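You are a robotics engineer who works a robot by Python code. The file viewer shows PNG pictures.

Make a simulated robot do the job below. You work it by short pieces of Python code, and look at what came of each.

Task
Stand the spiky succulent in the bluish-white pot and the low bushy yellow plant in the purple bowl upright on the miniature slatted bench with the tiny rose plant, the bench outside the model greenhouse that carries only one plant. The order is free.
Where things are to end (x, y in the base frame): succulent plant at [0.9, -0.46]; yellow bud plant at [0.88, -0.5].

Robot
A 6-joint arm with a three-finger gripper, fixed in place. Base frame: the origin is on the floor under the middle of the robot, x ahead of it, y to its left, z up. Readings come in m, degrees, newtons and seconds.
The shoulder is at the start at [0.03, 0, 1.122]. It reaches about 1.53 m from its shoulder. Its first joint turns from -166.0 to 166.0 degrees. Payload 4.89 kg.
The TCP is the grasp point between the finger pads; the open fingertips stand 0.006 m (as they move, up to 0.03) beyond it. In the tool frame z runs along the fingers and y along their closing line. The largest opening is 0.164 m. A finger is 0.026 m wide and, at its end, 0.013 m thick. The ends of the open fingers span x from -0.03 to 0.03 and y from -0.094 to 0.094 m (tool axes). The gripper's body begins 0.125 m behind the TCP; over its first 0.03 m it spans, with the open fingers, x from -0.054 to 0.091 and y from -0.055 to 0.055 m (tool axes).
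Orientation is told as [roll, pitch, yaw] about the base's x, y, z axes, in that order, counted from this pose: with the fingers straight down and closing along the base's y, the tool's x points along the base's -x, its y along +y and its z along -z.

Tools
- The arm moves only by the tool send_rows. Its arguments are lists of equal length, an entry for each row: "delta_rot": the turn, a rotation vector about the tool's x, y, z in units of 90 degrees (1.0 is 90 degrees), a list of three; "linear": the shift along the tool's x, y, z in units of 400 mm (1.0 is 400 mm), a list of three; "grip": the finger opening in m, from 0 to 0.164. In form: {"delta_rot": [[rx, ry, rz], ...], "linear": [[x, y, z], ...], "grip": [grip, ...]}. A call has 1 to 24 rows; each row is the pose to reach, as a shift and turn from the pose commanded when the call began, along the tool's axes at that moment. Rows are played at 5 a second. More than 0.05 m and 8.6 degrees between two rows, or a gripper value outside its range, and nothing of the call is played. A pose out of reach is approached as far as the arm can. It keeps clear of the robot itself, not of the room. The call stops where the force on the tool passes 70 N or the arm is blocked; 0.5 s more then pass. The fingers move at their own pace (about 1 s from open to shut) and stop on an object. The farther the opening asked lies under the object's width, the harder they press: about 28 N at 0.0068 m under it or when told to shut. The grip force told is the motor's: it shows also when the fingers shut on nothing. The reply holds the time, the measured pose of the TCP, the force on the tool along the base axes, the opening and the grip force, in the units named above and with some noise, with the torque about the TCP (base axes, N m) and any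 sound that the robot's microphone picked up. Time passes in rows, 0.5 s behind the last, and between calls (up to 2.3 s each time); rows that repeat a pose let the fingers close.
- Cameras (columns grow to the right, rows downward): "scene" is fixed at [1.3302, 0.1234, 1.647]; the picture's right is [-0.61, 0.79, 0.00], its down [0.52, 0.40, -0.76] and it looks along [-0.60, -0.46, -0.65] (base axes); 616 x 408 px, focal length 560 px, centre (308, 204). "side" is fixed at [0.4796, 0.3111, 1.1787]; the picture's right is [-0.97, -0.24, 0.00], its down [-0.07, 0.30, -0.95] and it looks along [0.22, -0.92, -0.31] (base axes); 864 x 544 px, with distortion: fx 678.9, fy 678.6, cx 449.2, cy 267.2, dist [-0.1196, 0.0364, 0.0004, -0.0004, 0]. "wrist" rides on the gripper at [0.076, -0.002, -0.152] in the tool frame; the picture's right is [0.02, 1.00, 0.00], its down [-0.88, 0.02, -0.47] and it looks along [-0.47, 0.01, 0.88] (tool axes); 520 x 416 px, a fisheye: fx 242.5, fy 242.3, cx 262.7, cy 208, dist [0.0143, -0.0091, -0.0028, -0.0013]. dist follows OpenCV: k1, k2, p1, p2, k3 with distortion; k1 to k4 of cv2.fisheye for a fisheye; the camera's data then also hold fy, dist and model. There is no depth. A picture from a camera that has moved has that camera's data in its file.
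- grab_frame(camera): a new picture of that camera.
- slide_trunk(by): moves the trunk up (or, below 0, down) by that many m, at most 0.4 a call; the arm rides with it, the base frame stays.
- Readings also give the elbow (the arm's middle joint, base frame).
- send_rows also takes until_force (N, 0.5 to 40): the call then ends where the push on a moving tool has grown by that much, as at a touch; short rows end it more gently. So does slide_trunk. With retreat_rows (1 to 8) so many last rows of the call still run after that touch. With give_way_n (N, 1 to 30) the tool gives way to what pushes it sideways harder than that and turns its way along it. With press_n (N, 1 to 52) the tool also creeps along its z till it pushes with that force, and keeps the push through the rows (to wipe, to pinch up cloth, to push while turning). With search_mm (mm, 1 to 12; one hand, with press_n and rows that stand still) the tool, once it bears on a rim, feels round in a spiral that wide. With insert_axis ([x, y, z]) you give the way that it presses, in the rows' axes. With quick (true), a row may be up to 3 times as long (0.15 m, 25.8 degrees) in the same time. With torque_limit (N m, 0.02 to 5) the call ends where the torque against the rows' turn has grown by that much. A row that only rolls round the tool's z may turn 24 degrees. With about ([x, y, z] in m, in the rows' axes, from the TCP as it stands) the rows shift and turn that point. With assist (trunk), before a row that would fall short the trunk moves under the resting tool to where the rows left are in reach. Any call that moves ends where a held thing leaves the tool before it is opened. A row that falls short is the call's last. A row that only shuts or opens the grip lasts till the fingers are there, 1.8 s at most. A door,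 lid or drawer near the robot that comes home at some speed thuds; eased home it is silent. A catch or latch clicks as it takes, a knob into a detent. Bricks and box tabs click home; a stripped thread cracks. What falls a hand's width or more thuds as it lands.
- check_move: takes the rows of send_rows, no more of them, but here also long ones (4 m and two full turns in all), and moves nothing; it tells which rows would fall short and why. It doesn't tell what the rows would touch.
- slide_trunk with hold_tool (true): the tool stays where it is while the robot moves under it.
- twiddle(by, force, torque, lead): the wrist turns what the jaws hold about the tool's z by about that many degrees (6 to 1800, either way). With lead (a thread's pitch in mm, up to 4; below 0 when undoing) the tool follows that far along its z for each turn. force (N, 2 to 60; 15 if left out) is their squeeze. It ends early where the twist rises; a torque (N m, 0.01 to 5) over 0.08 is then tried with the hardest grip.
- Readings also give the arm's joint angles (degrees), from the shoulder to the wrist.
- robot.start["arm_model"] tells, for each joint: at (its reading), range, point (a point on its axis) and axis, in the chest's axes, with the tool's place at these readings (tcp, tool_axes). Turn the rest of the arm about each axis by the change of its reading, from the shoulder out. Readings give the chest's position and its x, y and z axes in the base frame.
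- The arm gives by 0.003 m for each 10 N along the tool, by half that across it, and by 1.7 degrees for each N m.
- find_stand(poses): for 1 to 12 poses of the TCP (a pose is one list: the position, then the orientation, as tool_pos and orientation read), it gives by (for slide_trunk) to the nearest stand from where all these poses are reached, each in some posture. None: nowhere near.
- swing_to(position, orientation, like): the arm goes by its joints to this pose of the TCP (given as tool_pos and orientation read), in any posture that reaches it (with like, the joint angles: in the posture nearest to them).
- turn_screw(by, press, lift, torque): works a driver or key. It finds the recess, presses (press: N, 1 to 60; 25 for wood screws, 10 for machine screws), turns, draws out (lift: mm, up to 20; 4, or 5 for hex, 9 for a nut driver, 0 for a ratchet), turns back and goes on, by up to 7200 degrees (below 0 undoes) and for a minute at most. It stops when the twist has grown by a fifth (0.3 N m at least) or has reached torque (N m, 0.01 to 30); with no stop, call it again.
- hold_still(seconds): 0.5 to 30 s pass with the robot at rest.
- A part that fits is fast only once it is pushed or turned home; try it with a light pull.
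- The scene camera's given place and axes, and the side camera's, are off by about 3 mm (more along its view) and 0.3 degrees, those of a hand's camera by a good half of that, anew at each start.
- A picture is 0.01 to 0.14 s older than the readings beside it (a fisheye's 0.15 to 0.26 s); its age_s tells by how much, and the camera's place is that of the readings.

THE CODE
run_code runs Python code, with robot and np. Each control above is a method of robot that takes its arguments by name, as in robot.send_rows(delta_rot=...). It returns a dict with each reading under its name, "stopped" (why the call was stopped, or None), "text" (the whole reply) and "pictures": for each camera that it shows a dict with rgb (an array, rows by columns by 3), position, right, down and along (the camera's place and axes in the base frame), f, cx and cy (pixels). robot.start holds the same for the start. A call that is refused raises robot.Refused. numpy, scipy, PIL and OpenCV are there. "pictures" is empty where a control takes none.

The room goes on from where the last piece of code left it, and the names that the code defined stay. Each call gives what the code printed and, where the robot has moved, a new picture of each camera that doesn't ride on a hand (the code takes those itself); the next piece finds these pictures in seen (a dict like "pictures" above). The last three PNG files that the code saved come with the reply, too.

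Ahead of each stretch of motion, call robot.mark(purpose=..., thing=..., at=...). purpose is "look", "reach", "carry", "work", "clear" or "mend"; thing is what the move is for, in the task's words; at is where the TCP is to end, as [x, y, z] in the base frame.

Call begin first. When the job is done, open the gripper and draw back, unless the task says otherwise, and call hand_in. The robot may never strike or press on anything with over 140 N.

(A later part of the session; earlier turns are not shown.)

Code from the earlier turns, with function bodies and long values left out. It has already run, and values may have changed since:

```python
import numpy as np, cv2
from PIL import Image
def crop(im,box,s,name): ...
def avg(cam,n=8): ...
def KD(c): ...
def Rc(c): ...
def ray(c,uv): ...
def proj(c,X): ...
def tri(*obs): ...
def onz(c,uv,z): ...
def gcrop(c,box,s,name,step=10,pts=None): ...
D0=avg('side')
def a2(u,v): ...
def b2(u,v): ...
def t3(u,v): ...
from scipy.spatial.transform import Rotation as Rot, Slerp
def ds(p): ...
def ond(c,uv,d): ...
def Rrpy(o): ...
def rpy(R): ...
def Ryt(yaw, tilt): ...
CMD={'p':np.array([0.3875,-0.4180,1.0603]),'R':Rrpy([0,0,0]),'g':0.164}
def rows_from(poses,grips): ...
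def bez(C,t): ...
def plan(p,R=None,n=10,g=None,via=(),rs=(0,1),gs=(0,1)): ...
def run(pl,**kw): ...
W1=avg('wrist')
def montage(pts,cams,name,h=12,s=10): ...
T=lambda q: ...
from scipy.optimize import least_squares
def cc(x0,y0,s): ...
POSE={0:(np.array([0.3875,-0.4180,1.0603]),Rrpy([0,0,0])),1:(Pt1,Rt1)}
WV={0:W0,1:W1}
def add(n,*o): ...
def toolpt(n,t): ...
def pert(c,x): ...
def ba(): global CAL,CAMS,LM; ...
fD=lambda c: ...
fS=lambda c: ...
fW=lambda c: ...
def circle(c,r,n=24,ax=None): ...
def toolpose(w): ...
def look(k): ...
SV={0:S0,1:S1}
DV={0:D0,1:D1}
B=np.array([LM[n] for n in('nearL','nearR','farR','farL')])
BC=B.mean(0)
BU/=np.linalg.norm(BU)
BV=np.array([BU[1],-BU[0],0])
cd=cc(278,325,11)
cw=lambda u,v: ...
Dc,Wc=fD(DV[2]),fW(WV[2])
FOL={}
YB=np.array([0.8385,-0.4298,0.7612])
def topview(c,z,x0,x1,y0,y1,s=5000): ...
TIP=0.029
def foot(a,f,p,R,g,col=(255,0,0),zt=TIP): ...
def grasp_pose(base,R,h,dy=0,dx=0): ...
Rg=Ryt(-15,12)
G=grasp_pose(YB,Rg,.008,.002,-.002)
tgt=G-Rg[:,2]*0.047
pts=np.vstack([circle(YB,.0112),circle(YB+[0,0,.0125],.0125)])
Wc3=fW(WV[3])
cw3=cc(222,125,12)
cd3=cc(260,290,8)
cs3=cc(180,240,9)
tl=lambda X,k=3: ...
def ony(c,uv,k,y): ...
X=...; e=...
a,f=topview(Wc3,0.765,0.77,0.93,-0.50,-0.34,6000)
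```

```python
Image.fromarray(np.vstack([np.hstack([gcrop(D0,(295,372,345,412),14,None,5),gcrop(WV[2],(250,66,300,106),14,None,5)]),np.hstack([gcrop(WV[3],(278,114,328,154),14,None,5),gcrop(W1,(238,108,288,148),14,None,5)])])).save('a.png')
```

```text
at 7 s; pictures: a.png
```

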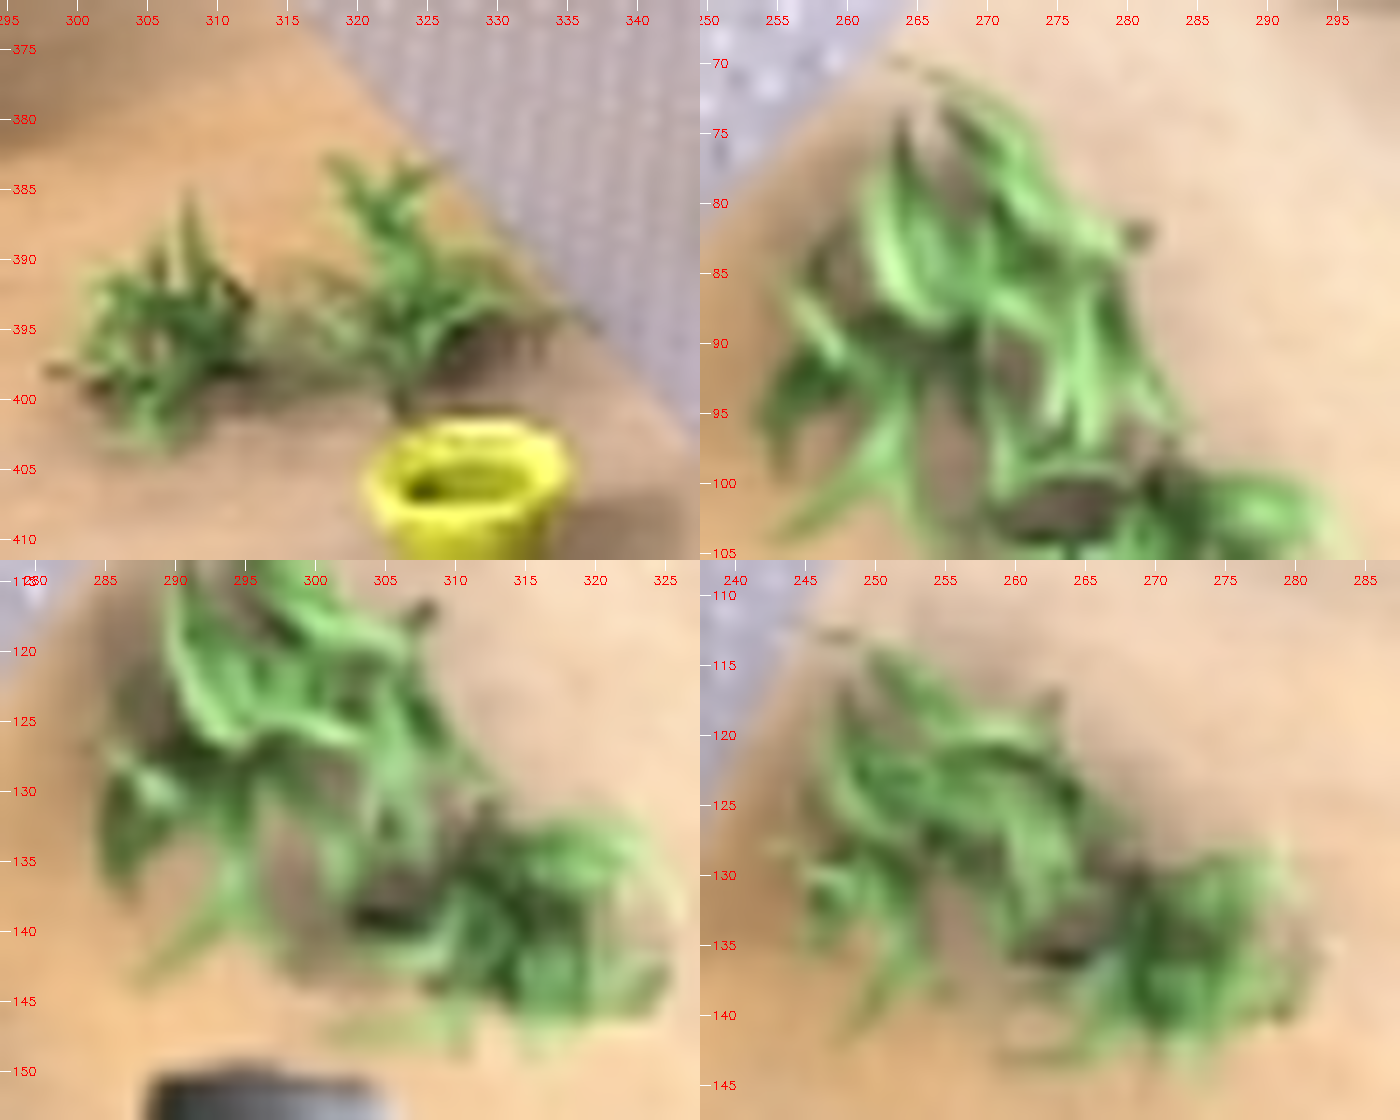

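```python
W1c=fW(W1);TIP=0.026
SP=[]
for a,b,c in [((254.8,104.2),(286.8,144.2),(247.8,142.5)),((255,100),(286.3,138.3),(245.5,136)),((267.3,104.3),(298.5,143.7),(255.5,139.3)),((270.5,111),(300.5,147),(258.8,143))]:
    X,e=tri((Wc,a),(Wc3,b),(W1c,c));SP.append(X);print(X,e,proj(fD(D0),X))
SP=np.array(SP)
for yaw in(-15,-18,-21):
  for dx in(-.002,-.005,-.008):
    R=Ryt(yaw,12);G=grasp_pose(YB,R,.008,.002,dx)
    print(yaw,dx,((SP-G)@R*1000).round(1).tolist(),((np.array([FOL['yel front'],FOL['yel left']])-G)@R*1000).round(1).tolist())
```

```text
[ 0.8211 -0.3971  0.7766] [array([0. , 0.6]), array([ 0.5, -0.2]), array([-0.5, -0.2])] [[317.61444563 380.48469975]]
[ 0.8176 -0.3973  0.7698] [array([-0.3, -0.7]), array([-0.5, -0.6]), array([0.9, 1. ])] [[320.59377152 385.50579221]]
[ 0.8202 -0.3867  0.7799] [array([-0.5, -0. ]), array([ 0.2, -1.2]), array([0.3, 1. ])] [[314.71113051 381.96512692]]
[ 0.8269 -0.3849  0.7762] [array([-1.5, -0.6]), array([ 0.8, -0.2]), array([0.7, 0.3])] [[309.41462571 384.63965215]]
-15 -0.002 [[25.1, 25.1, 13.1], [29.8, 24.0, 19.1], [27.9, 34.9, 9.1], [22.8, 38.4, 14.0]] [[8.6, 11.1, 10.0], [-11.8, 13.4, 15.3]]
-15 -0.005 [[28.1, 25.1, 12.5], [32.7, 24.0, 18.4], [30.9, 34.9, 8.5], [25.8, 38.4, 13.4]] [[11.5, 11.1, 9.3], [-8.9, 13.4, 14.7]]
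-15 -0.008 [[31.0, 25.1, 11.8], [35.7, 24.0, 17.8], [33.8, 34.9, 7.9], [28.7, 38.4, 12.7]] [[14.5, 11.1, 8.7], [-5.9, 13.4, 14.1]]
-18 -0.002 [[26.5, 23.7, 12.8], [31.1, 22.5, 18.8], [29.8, 33.3, 8.7], [24.9, 37.1, 13.6]] [[9.2, 10.6, 9.8], [-11.0, 13.9, 15.1]]
-18 -0.005 [[29.4, 23.7, 12.2], [34.0, 22.5, 18.2], [32.7, 33.3, 8.1], [27.8, 37.1, 12.9]] [[12.2, 10.6, 9.2], [-8.1, 13.9, 14.5]]
-18 -0.008 [[32.4, 23.7, 11.6], [37.0, 22.5, 17.5], [35.7, 33.3, 7.5], [30.7, 37.1, 12.3]] [[15.1, 10.6, 8.6], [-5.1, 13.9, 13.9]]
-21 -0.002 [[27.8, 22.3, 12.5], [32.3, 20.9, 18.5], [31.6, 31.7, 8.4], [26.8, 35.8, 13.1]] [[9.9, 10.0, 9.7], [-10.2, 14.4, 15.0]]
-21 -0.005 [[30.7, 22.3, 11.9], [35.2, 20.9, 17.9], [34.5, 31.7, 7.7], [29.8, 35.8, 12.5]] [[12.8, 10.0, 9.1], [-7.2, 14.4, 14.3]]
-21 -0.008 [[33.6, 22.3, 11.3], [38.2, 20.9, 17.3], [37.4, 31.7, 7.1], [32.7, 35.8, 11.9]] [[15.7, 10.0, 8.4], [-4.3, 14.4, 13.7]]
at 7 s; pictures: none, as the robot has not moved
```

```python
Rg=Ryt(-18,13)
G=grasp_pose(YB,Rg,.0088,.0026,-.006)
robot.mark(purpose='reach',thing='low bushy yellow plant in the purple bowl',at=G.tolist())
r=run(plan(G,Rg,n=11,g=0.04,via=[G-Rg[:,2]*0.036,G-Rg[:,2]*0.018],rs=(0,.5)),until_force=3)
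look(4)
pts=np.vstack([circle(YB,.0112),circle(YB+[0,0,.0125],.0125)])
gcrop(fW(WV[4]),(215,135,315,235),11,'a.png',step=5,pts=pts)
gcrop(fD(DV[4]),(260,310,370,420),8,'b.png',pts=pts)
gcrop(fS(SV[4]),(180,240,280,330),9,'c.png',pts=pts)
```

```text
time: 10.8
tool_pos: [0.8392, -0.4273, 0.7942]
orientation: [0.0, -12.9, -18.0]
wrist_force: [-0.6, -0.8, 0.0]
torque: [0.06, 0.0, 0.01]
width: 0.0408
finger_force: 0.0
joint angles: [28.6, 46.6, 0.0, 144.3, 2.4, 77.3, -10.9]
elbow: [0.4096, -0.2077, 1.5304]
joints allow a turn about the tool's z of: [180.0, -160.0]
trunk travel left (down, up): [-0.169, 0.221]
chest position: [0.0004, -0.0009, 1.1215]
chest axes: [[1.0, 0.0, 0.0], [0.0, 1.0, 0.0], [0.0, 0.0, 1.0]]
stopped in row 11: the force on the tool changed by as much as was asked; the commanded pose now lies on the row's line, as far along as the tool got
stopped stopped in row 11: the force on the tool changed by as much as was asked; the commanded pose now lies on the row's line, as far along as the tool got cmd [ 0.8392 -0.4273  0.7942] [  0.  -12.9 -18. ]
pose [ 0.8397 -0.4266  0.7963] [ -0.05 -12.82 -17.96]
at 11 s; pictures: scene, side, a.png, b.png, c.png
```

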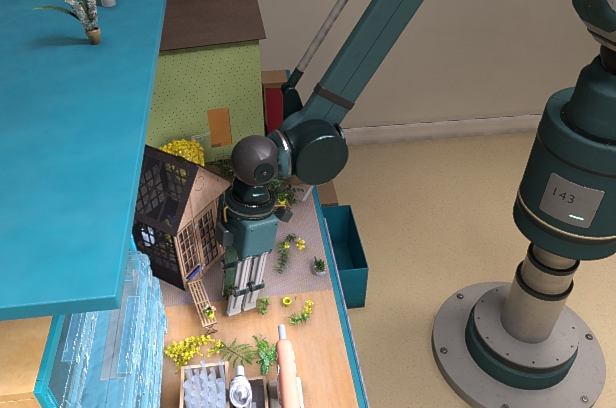

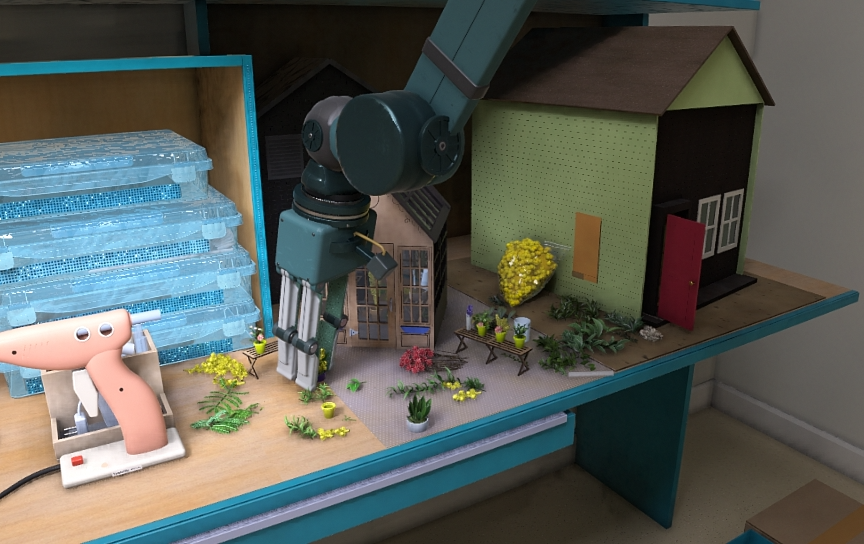

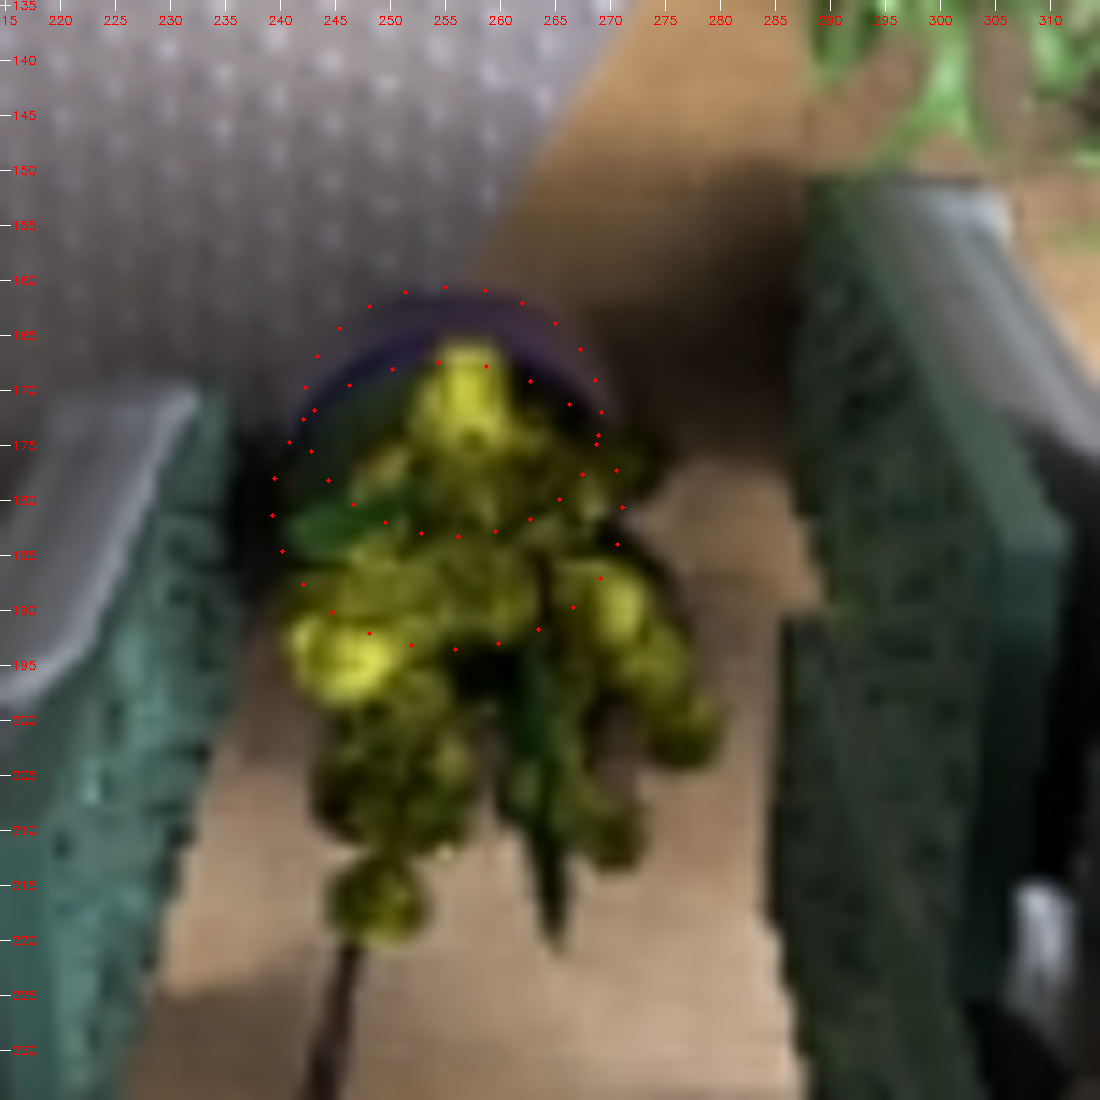

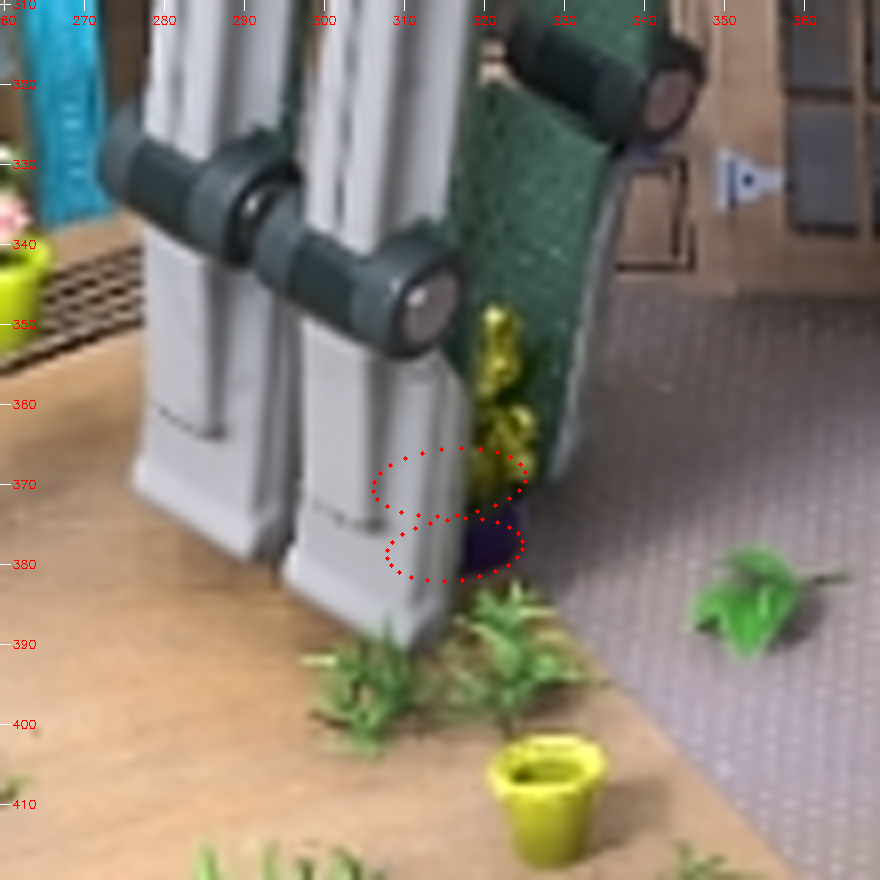

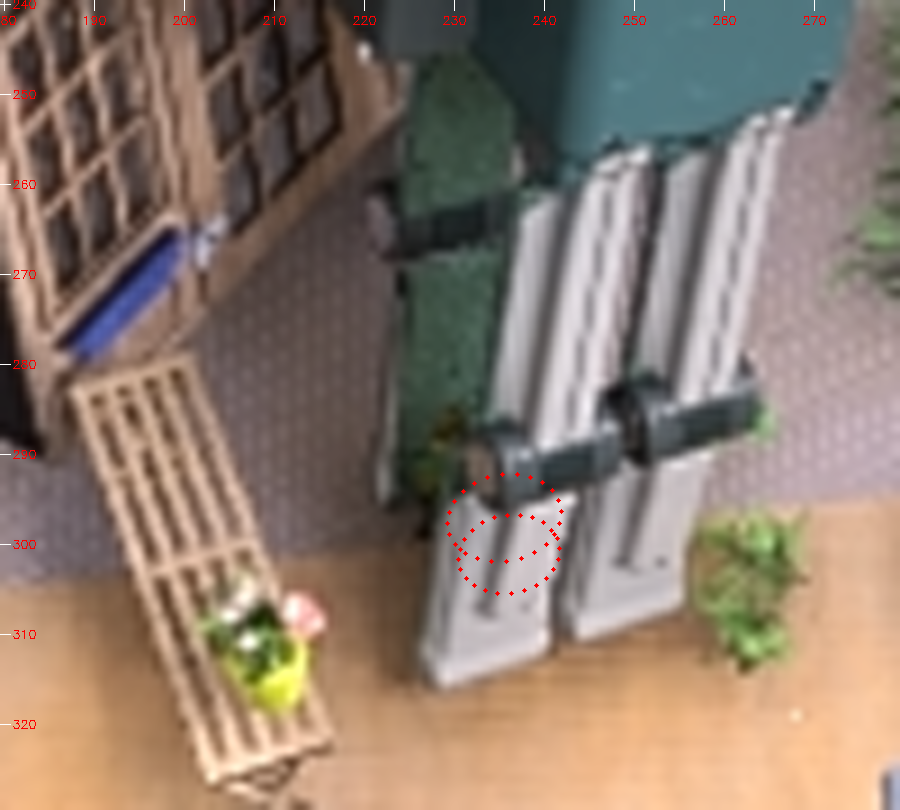

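```python
CMD.update(p=G+[0,0,0.0003],R=Rg)
def grip(gs): return run(([(CMD['p'],CMD['R'])]*len(gs),gs))
r=grip([0.033,0.026,0.026])
look(5)
def bright(c,g=.7):
    d=dict(c);d['rgb']=(255*(c['rgb']/255.)**g).astype(np.uint8);return d
gcrop(bright(fW(WV[5])),(215,135,315,235),11,'a.png',step=5,pts=pts)
gcrop(bright(fD(DV[5])),(260,310,370,420),8,'b.png',pts=pts)
```

```text
time: 11.9
tool_pos: [0.8392, -0.4274, 0.7942]
orientation: [0.0, -12.9, -18.0]
wrist_force: [0.1, -0.1, 0.2]
mean force: [-0.3, -0.07, 0.16]
torque: [-0.02, 0.02, 0.01]
width: 0.0278
finger_force: 3.2
joint angles: [28.6, 46.6, 0.0, 144.3, 2.4, 77.3, -10.9]
elbow: [0.4096, -0.2077, 1.5304]
joints allow a turn about the tool's z of: [180.0, -160.0]
trunk travel left (down, up): [-0.169, 0.221]
chest position: [0.0004, -0.0009, 1.1215]
chest axes: [[1.0, 0.0, 0.0], [0.0, 1.0, 0.0], [0.0, 0.0, 1.0]]
stopped None cmd [ 0.8394 -0.4274  0.7956] [ -0. -13. -18.]
pose [ 0.8397 -0.4266  0.7962] [ -0.04 -12.82 -17.97]
at 12 s; pictures: scene, side, a.png, b.png
```

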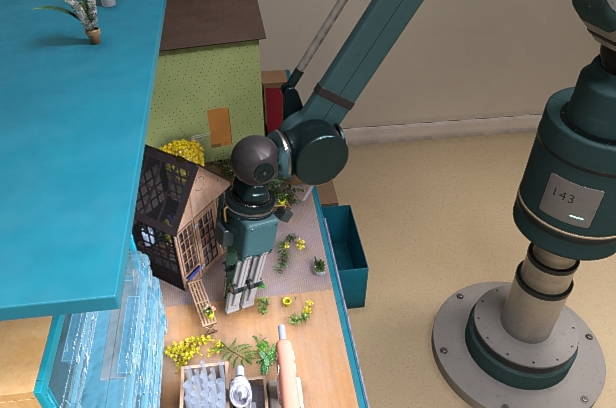

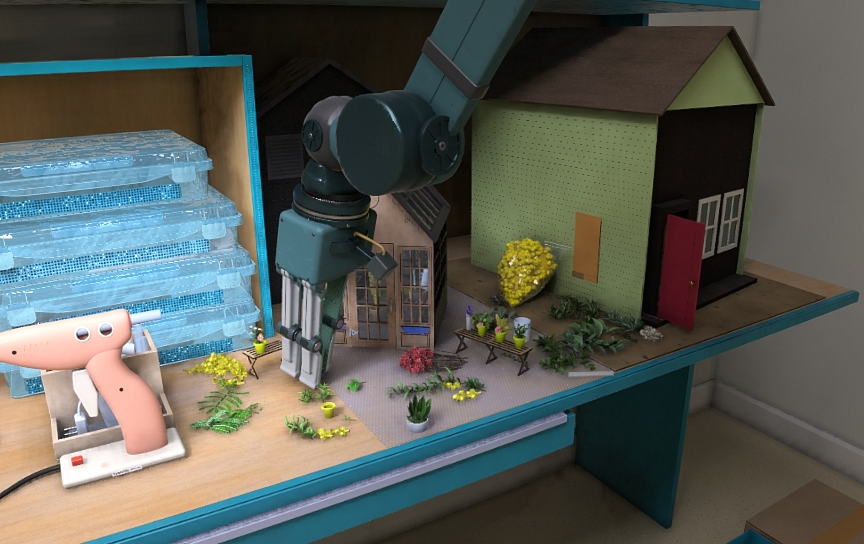

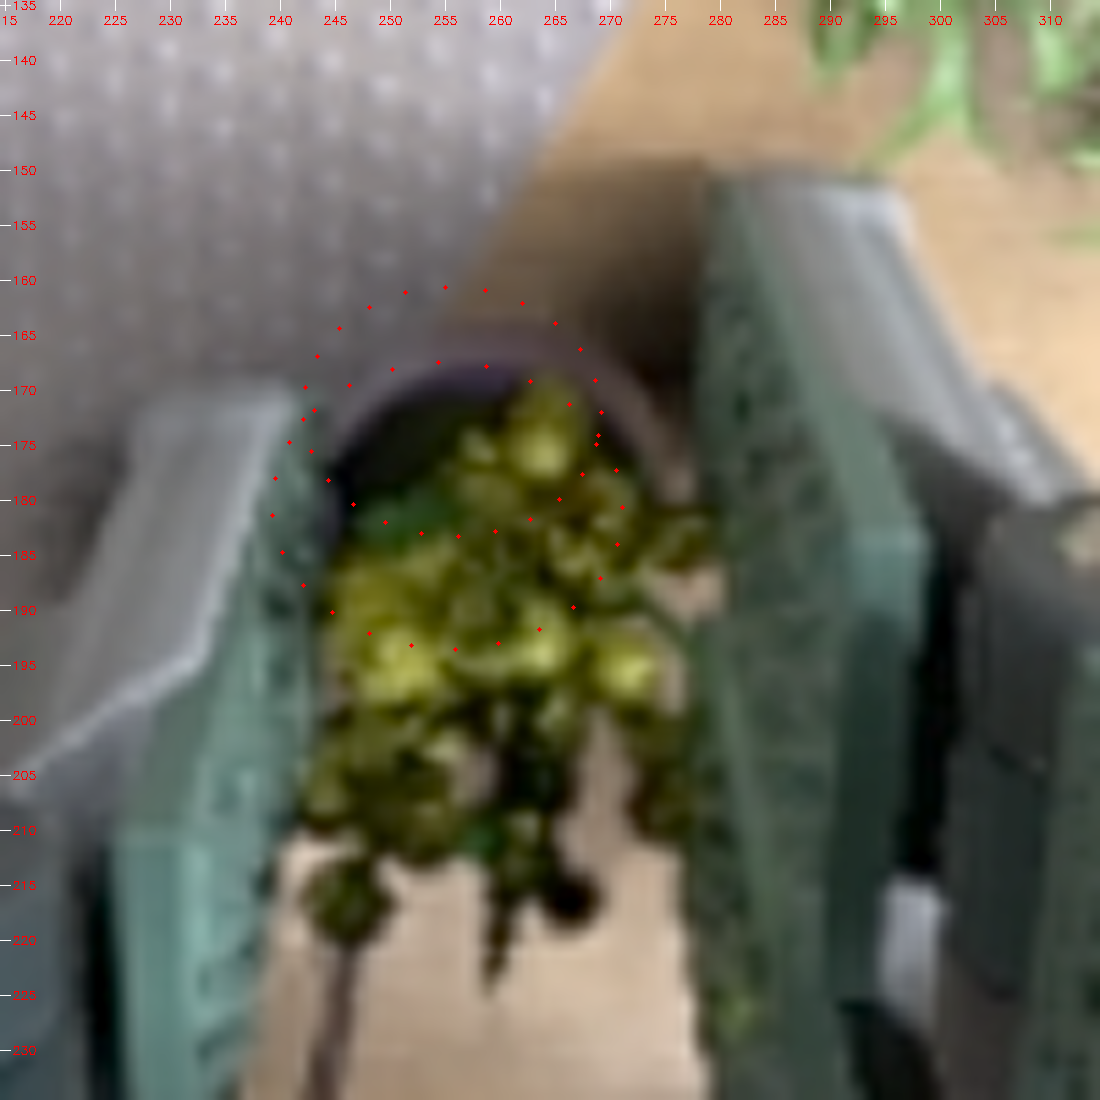

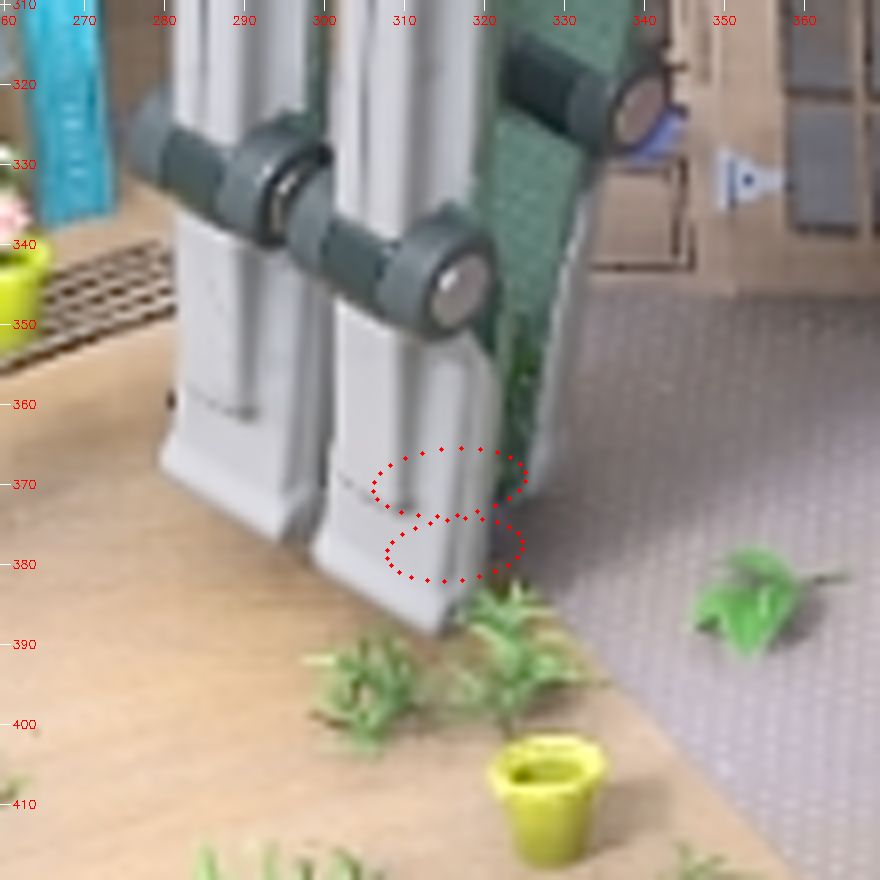

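```python
r=grip([0.0229])
look(6)
gcrop(bright(fW(WV[6]),.55),(225,150,305,230),13,'a.png',step=5,pts=pts)
gcrop(bright(fW(WV[4]),.55),(225,150,305,230),13,'b.png',step=5,pts=pts)
```

```text
time: 12.5
tool_pos: [0.8393, -0.4274, 0.7942]
orientation: [0.0, -12.9, -18.0]
wrist_force: [0.4, 0.3, 0.5]
mean force: [-0.1, 0.14, 0.09]
torque: [-0.04, 0.0, 0.02]
width: 0.0278
finger_force: 14.8
joint angles: [28.6, 46.6, 0.0, 144.3, 2.4, 77.3, -10.9]
elbow: [0.4096, -0.2077, 1.5304]
joints allow a turn about the tool's z of: [180.0, -160.0]
trunk travel left (down, up): [-0.169, 0.221]
chest position: [0.0004, -0.0009, 1.1215]
chest axes: [[1.0, 0.0, 0.0], [0.0, 1.0, 0.0], [0.0, 0.0, 1.0]]
stopped None cmd [ 0.8394 -0.4274  0.7956] [ -0. -13. -18.]
pose [ 0.8398 -0.4266  0.7962] [ -0.04 -12.82 -17.97]
at 13 s; pictures: scene, side, a.png, b.png
```

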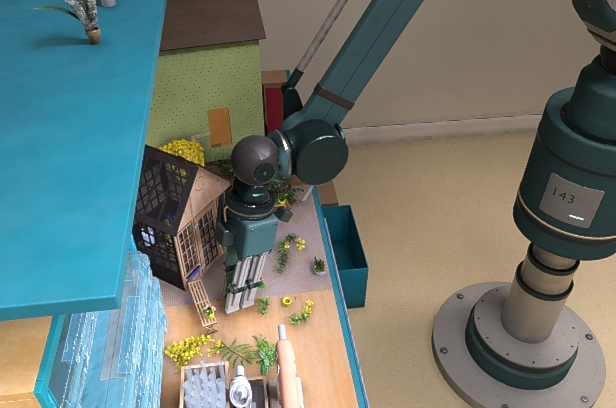

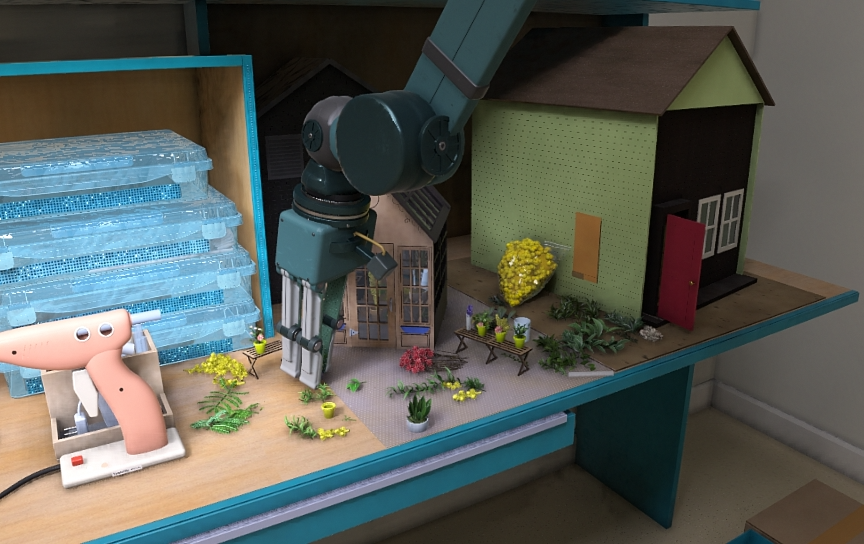

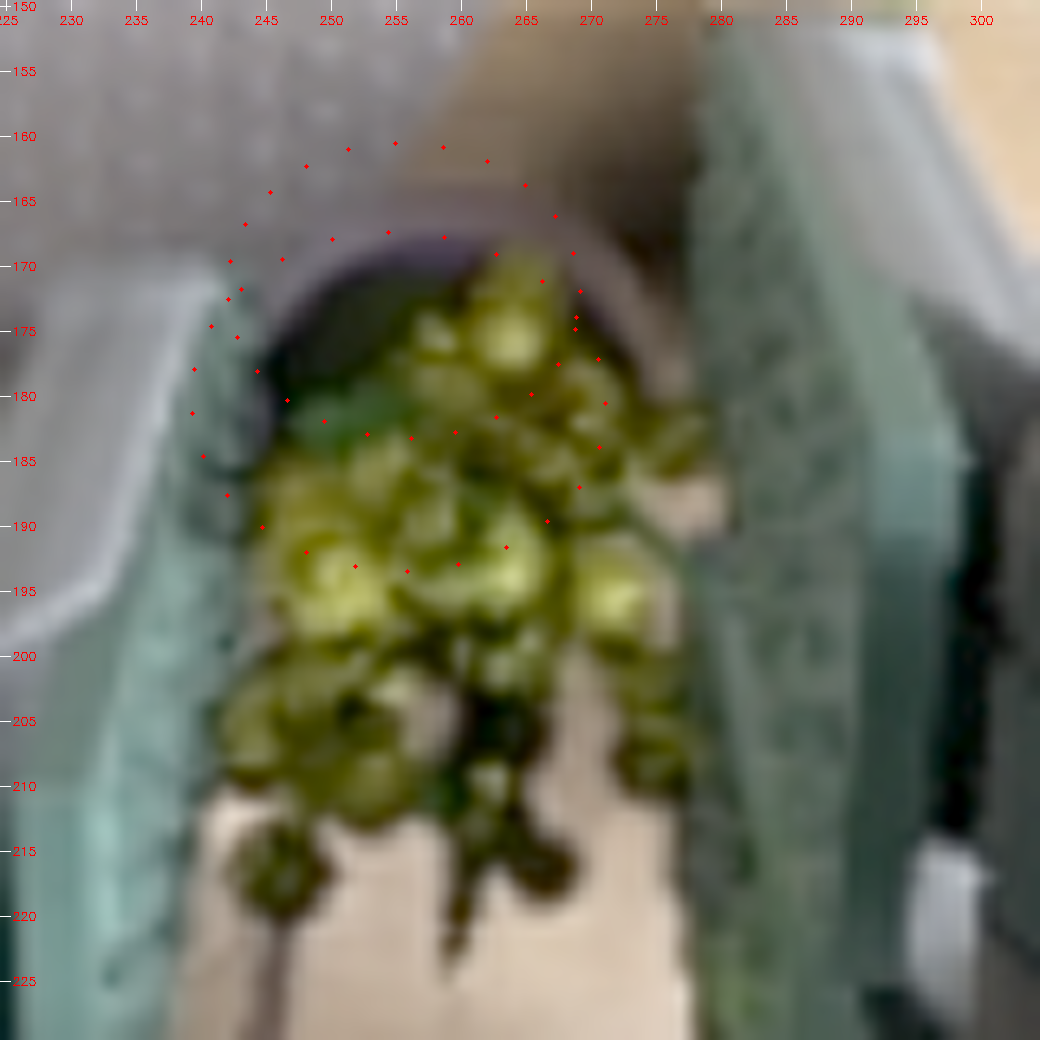

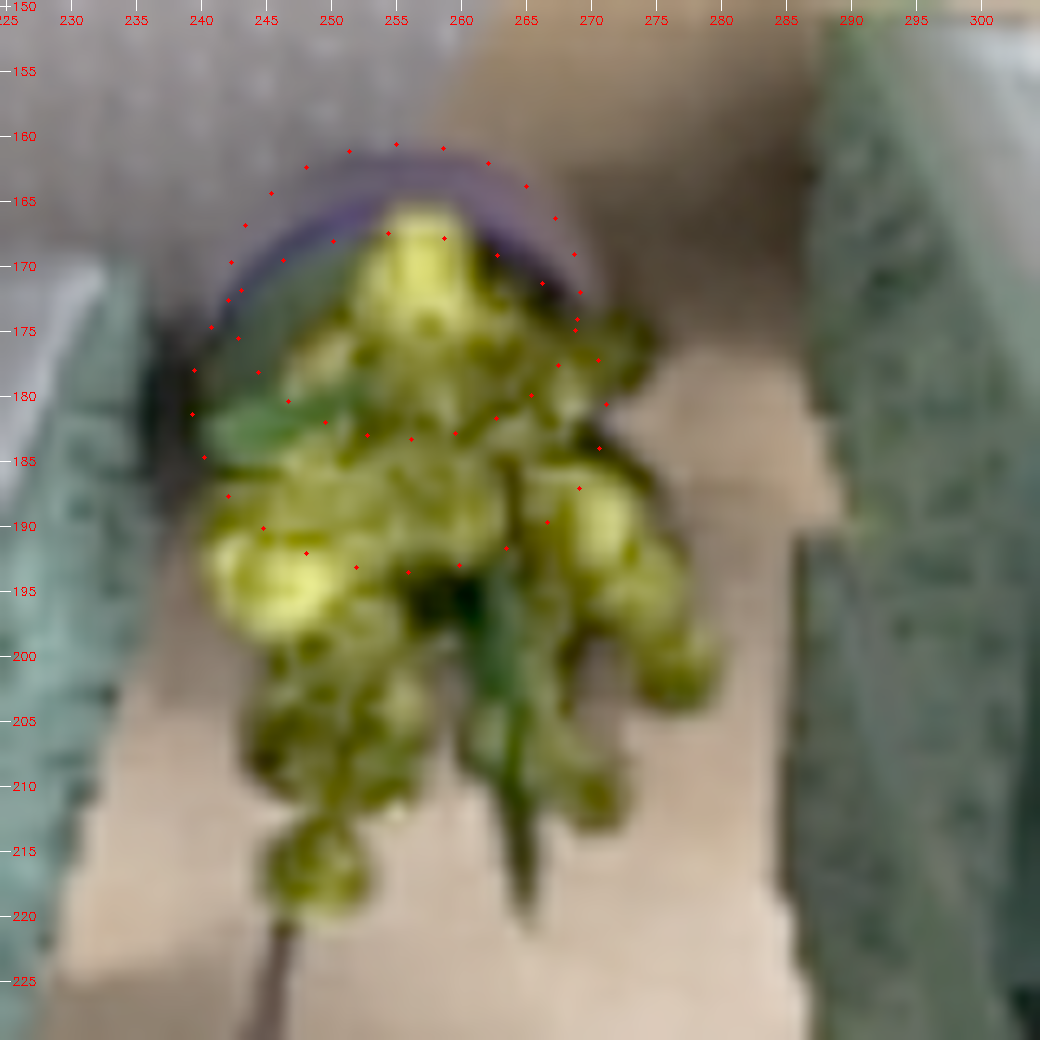

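```python
c6=cc(225,150,13);Wc4=fW(WV[4])
PP={}
for n,a,c,c3,c4 in [('green left',(211,328),(1160,728),(503,880),(527,930)),('yel top',(388,210),(1022,598),(360,805),(313,865)),('yel right top',(490,280),(1045,350),(352,595),(275,580)),('yel right low',(508,418),(1193,207),(448,375),(423,265)),('yel front',(413,490),(1328,312),(600,452),(612,355)),('yel left',None,(1308,556),(627,695),(677,670)),('yel leftmost',(225,395),(1230,655),(572,803),(595,800))]:
    o=[(Wc,cw(*c)),(Wc3,cw3(*c3)),(Wc4,c6(*c4))]+([(Dc,cd(*a))] if a else [])
    X,e=tri(*o);X=onz(Wc4,c6(*c4),X[2]);PP[n]=X-YB;print(n,(X-YB).round(4))
o6={'green left':(450,975),'yel top':(280,872),'yel right top':(335,595),'yel right low':(517,313),'yel front':(672,440),'yel left':(657,758),'yel leftmost':(543,868)}
def fitpose(c,o,x0,wz):
    def f(x):
        R=Rot.from_rotvec(x[3:]).as_matrix()
        return np.r_[np.ravel([proj(c,x[:3]+R@PP[n])[0]-c6(*o[n]) for n in o])/.3,(x[2]-x0[2])/wz]
    s=least_squares(f,x0,x_scale=[.001]*3+[.02]*3);print(s.x[:3].round(4),np.degrees(s.x[3:]).round(1),s.fun.round(1));return s.x
x6=fitpose(fW(WV[6]),o6,np.r_[YB,0,0,0],.0003)
INH=tl(x6[:3],6);print('in hand',INH)
# clearance model
def boxpts(x,y,z,d=.004):
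    g=np.stack(np.meshgrid(*[np.linspace(a,b,max(2,int(abs(b-a)/d)+1)) for a,b in(x,y,z)],indexing='ij'),-1)
    m=np.ones(g.shape[:3],bool);m[1:-1,1:-1,1:-1]=False;return g[m]
def hand(g):
    P={'body':boxpts((-.037,.037),(-.056,.056),(-.205,-.125)),'sidebox':boxpts((-.055,-.036),(-.024,.024),(-.185,-.13)),'cam':boxpts((.036,.1),(-.02,.02),(-.195,-.145)),
       'flange':np.vstack([circle([0,0,z],.046,40) for z in np.arange(-.34,-.2,.005)])}
    F=[]
    for xs,s in[((-.014,.014),-1),((-.031,.031),1)]:
        F.append(boxpts(xs,(s*g/2,s*(g/2+.014)),(-.03,.027),.002));F.append(boxpts(xs,(s*g/2,s*(g/2+.022)),(-.045,-.025),.002))
        for t in np.linspace(0,1,20):
            y=(g/2+.01)*(1-t)+.043*t;F.append(boxpts(xs,(s*(y-.011),s*(y+.011)),(-.035-.1*t,-.0351-.1*t)))
    P['fingers']=np.vstack(F);return P
from scipy.spatial import cKDTree
e0=np.array([0.8841,-0.5171,0.9267]);wx=np.array([-.991,-.131,0]);wn=np.array([-.131,.991,0])
roof=[e0+wx*a+[0,0,.104*(1-abs(a-.091)/.091)]-wn*b for a in np.arange(-.002,.184,.002) for b in np.arange(0,.1,.003)]
wall=[np.array([.883,-.5255,z])+wx*a for a in np.arange(0,.178,.003) for z in np.arange(.76,.927+.1*(1-abs(a-.089)/.089),.003)]
cont=[np.array([.955,-.505,z])+np.array([.707,.707,0])*a for a in np.arange(-.01,.3,.004) for z in np.arange(.76,1.05,.004)]+[[.959,-.535,z] for z in np.arange(.76,1.18,.003)]
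rose=np.vstack([circle([.9145,-.4225,z],.011) for z in np.arange(.795,.834,.003)])
glue=[LM['glue']+np.array([.707,.707,0])*a for a in np.arange(0,.15,.003)]
shelf=[np.array([.689,-.689,1.26])+np.array([.707,.707,0])*a+np.array([.707,-.707,0])*b for a in np.arange(0,.6,.01) for b in np.arange(0,.2,.01)]
bench=[BC+BU*a+BV*b for a in np.arange(-.058,.0581,.002) for b in np.arange(-.013,.0131,.002)]
OB={k:cKDTree(np.array(v)) for k,v in dict(roof=roof,wall=wall,cont=cont,rose=rose,glue=glue,shelf=shelf,bench=bench).items()}
def clear(poses,g,extra=None):
    H=hand(g)
    if extra is not None:H['held']=extra
    out={}
    for k,t in OB.items():
        out[k]=min((round(float(t.query(p+P@R.T)[0].min()),4),n,i) for i,(p,R) in enumerate(poses) for n,P in H.items())
    return out
YT=BC+BU*0.0395;print('target',YT)
R6=Rot.from_rotvec(x6[3:]).as_matrix()
held=np.array([tl(x6[:3]+R6@q,6) for q in list(PP.values())+list(circle([0,0,0],.0115))])
for yaw in(-75,-82,-88):
    Rp=Ryt(yaw,13);pp=YT-Rp@INH;print(yaw,pp.round(4),clear([(pp,Rp)],.038,held))
```

```text
green left [0.0259 0.0005 0.0321]
yel top [ 0.0039 -0.005   0.047 ]
yel right top [-0.0105 -0.0025  0.0411]
yel right low [-0.0184  0.0077  0.0274]
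yel front [-0.0062  0.0148  0.0217]
yel left [0.0128 0.0134 0.027 ]
yel leftmost [0.0215 0.006  0.0267]
[ 0.8423 -0.4277  0.7612] [  3.8  -2.  -12.4] [ 0.1  0.5  2.7  0.4 -3.7 -1.2  2.   0.7 -0.4  0.5 -0.2 -0.  -0.4 -1.
  0.1]
in hand [ 0.0051 -0.0002  0.0348]
target [ 0.87861708 -0.49577419  0.79387632]
-75 [ 0.8781 -0.493   0.8289] {'roof': (0.0086, 'sidebox', 0), 'wall': (0.0065, 'held', 0), 'cont': (0.0246, 'fingers', 0), 'rose': (0.0214, 'fingers', 0), 'glue': (0.1368, 'cam', 0), 'shelf': (0.094, 'flange', 0), 'bench': (0.0004, 'held', 0)}
-82 [ 0.8784 -0.4929  0.8289] {'roof': (0.0074, 'sidebox', 0), 'wall': (0.0052, 'held', 0), 'cont': (0.0227, 'body', 0), 'rose': (0.0232, 'fingers', 0), 'glue': (0.1303, 'cam', 0), 'shelf': (0.093, 'flange', 0), 'bench': (0.0005, 'held', 0)}
-88 [ 0.8787 -0.4929  0.8289] {'roof': (0.0065, 'sidebox', 0), 'wall': (0.0053, 'held', 0), 'cont': (0.0185, 'body', 0), 'rose': (0.0256, 'fingers', 0), 'glue': (0.1277, 'cam', 0), 'shelf': (0.0921, 'flange', 0), 'bench': (0.0004, 'held', 0)}
at 13 s; pictures: none, as the robot has not moved
```

```python
YT=BC+BU*0.038
Rp=Ryt(-75,13.5);pp=YT-Rp@INH
hov=pp+[0,0.003,0.012]
pl=plan(hov,Rp,n=18,via=[CMD['p']+[0,0,0.06],CMD['p']+[0.015,-0.005,0.06],hov+[-0.006,0.02,0.006]],rs=(.12,.85))
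print(clear(pl[0],.028,held))
print(robot.check_move(**rows_from(*pl))['text'])
for p,R in pl[0]:print(p.round(4),rpy(R).round(1))
```

```text
{'roof': (0.0173, 'body', 17), 'wall': (0.011, 'held', 17), 'cont': (0.0297, 'fingers', 17), 'rose': (0.0122, 'fingers', 6), 'glue': (0.1299, 'cam', 13), 'shelf': (0.0848, 'flange', 17), 'bench': (0.0111, 'held', 17)}
every row is in reach
[ 0.8395 -0.4274  0.7974] [ -0. -13. -18.]
[ 0.8395 -0.4274  0.8025] [ -0. -13. -18.]
[ 0.8398 -0.4275  0.8102] [ -0.  -13.  -18.6]
[ 0.8406 -0.4279  0.8191] [ -0.  -13.  -20.7]
[ 0.842  -0.4288  0.8281] [ -0.  -13.1 -24.3]
[ 0.8443 -0.4306  0.8362] [ -0.  -13.1 -29.2]
[ 0.8475 -0.4335  0.8425] [ -0.1 -13.1 -35. ]
[ 0.8514 -0.4377  0.8466] [ -0.1 -13.2 -41.5]
[ 0.8558 -0.4433  0.8488] [ -0.1 -13.3 -48.3]
[ 0.8605 -0.4501  0.8492] [ -0.1 -13.3 -55. ]
[ 0.865  -0.4575  0.8485] [ -0.  -13.4 -61.2]
[ 0.8691 -0.465   0.8471] [ -0.  -13.4 -66.6]
[ 0.8724 -0.472   0.8454] [ -0.  -13.5 -70.8]
[ 0.875  -0.478   0.8439] [ -0.  -13.5 -73.6]
[ 0.8768 -0.4826  0.8426] [ -0.  -13.5 -74.9]
[ 0.8779 -0.4859  0.8416] [  0.  -13.5 -75. ]
[ 0.8785 -0.4877  0.8411] [  0.  -13.5 -75. ]
[ 0.8787 -0.4884  0.8409] [  0.  -13.5 -75. ]
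at 13 s; pictures: scene, side
```

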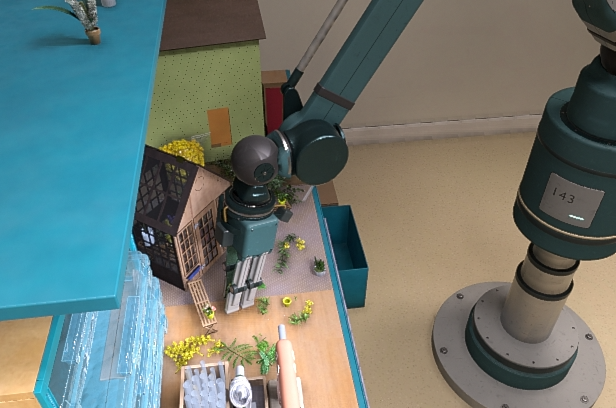

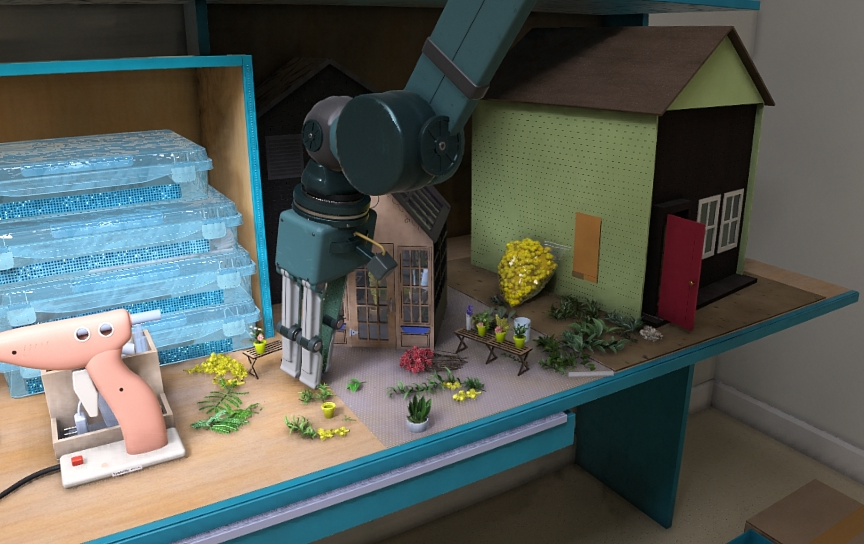

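```python
pl=plan(hov,Rp,n=18,via=[CMD['p']+[0,0,0.06],CMD['p']+[0.006,-0.010,0.06],hov+[-0.008,0.02,0.006]],rs=(.12,.85))
cl=clear(pl[0],.028,held);print(cl)
assert min(v[0] for v in cl.values())>0.009
robot.mark(purpose='carry',thing='low bushy yellow plant in the purple bowl',at=pp.tolist())
r=run(pl)
look(7)
def views(k,pts=None,wb=(205,130,325,250),db=(255,280,345,370),sb=(160,245,240,335)):
    gcrop(bright(fW(WV[k]),.65),wb,9,'a.png',step=5,pts=pts)
    gcrop(bright(fD(DV[k]),.75),db,11,'b.png',pts=pts)
    gcrop(bright(fS(SV[k]),.75),sb,11,'c.png',pts=pts)
b7=POSE[7][0]+POSE[7][1]@INH;print(b7)
views(7,np.vstack([B,circle(b7,.0112,12)]))
```

```text
{'roof': (0.0173, 'body', 17), 'wall': (0.011, 'held', 17), 'cont': (0.0297, 'fingers', 17), 'rose': (0.0154, 'fingers', 6), 'glue': (0.1307, 'cam', 13), 'shelf': (0.0848, 'flange', 17), 'bench': (0.0111, 'held', 17)}
time: 16.4
tool_pos: [0.8779, -0.4879, 0.8393]
orientation: [0.1, -13.8, -74.9]
wrist_force: [-1.5, -0.6, -0.2]
torque: [-0.02, 0.01, 0.01]
width: 0.0278
finger_force: 15.2
joint angles: [26.9, 48.3, 0.0, 135.0, -10.2, 80.8, 48.9]
elbow: [0.4249, -0.2016, 1.5142]
joints allow a turn about the tool's z of: [120.0, -220.0]
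trunk travel left (down, up): [-0.169, 0.221]
chest position: [0.0004, -0.0009, 1.1215]
chest axes: [[1.0, 0.0, 0.0], [0.0, 1.0, 0.0], [0.0, 0.0, 1.0]]
stopped None cmd [ 0.8787 -0.4884  0.8409] [  0.  -13.5 -75. ]
pose [ 0.8788 -0.4869  0.8408] [ 4.000e-02 -1.369e+01 -7.499e+01]
[ 0.87946242 -0.49009272  0.80579361]
at 16 s; pictures: scene, side, a.png, b.png, c.png
```

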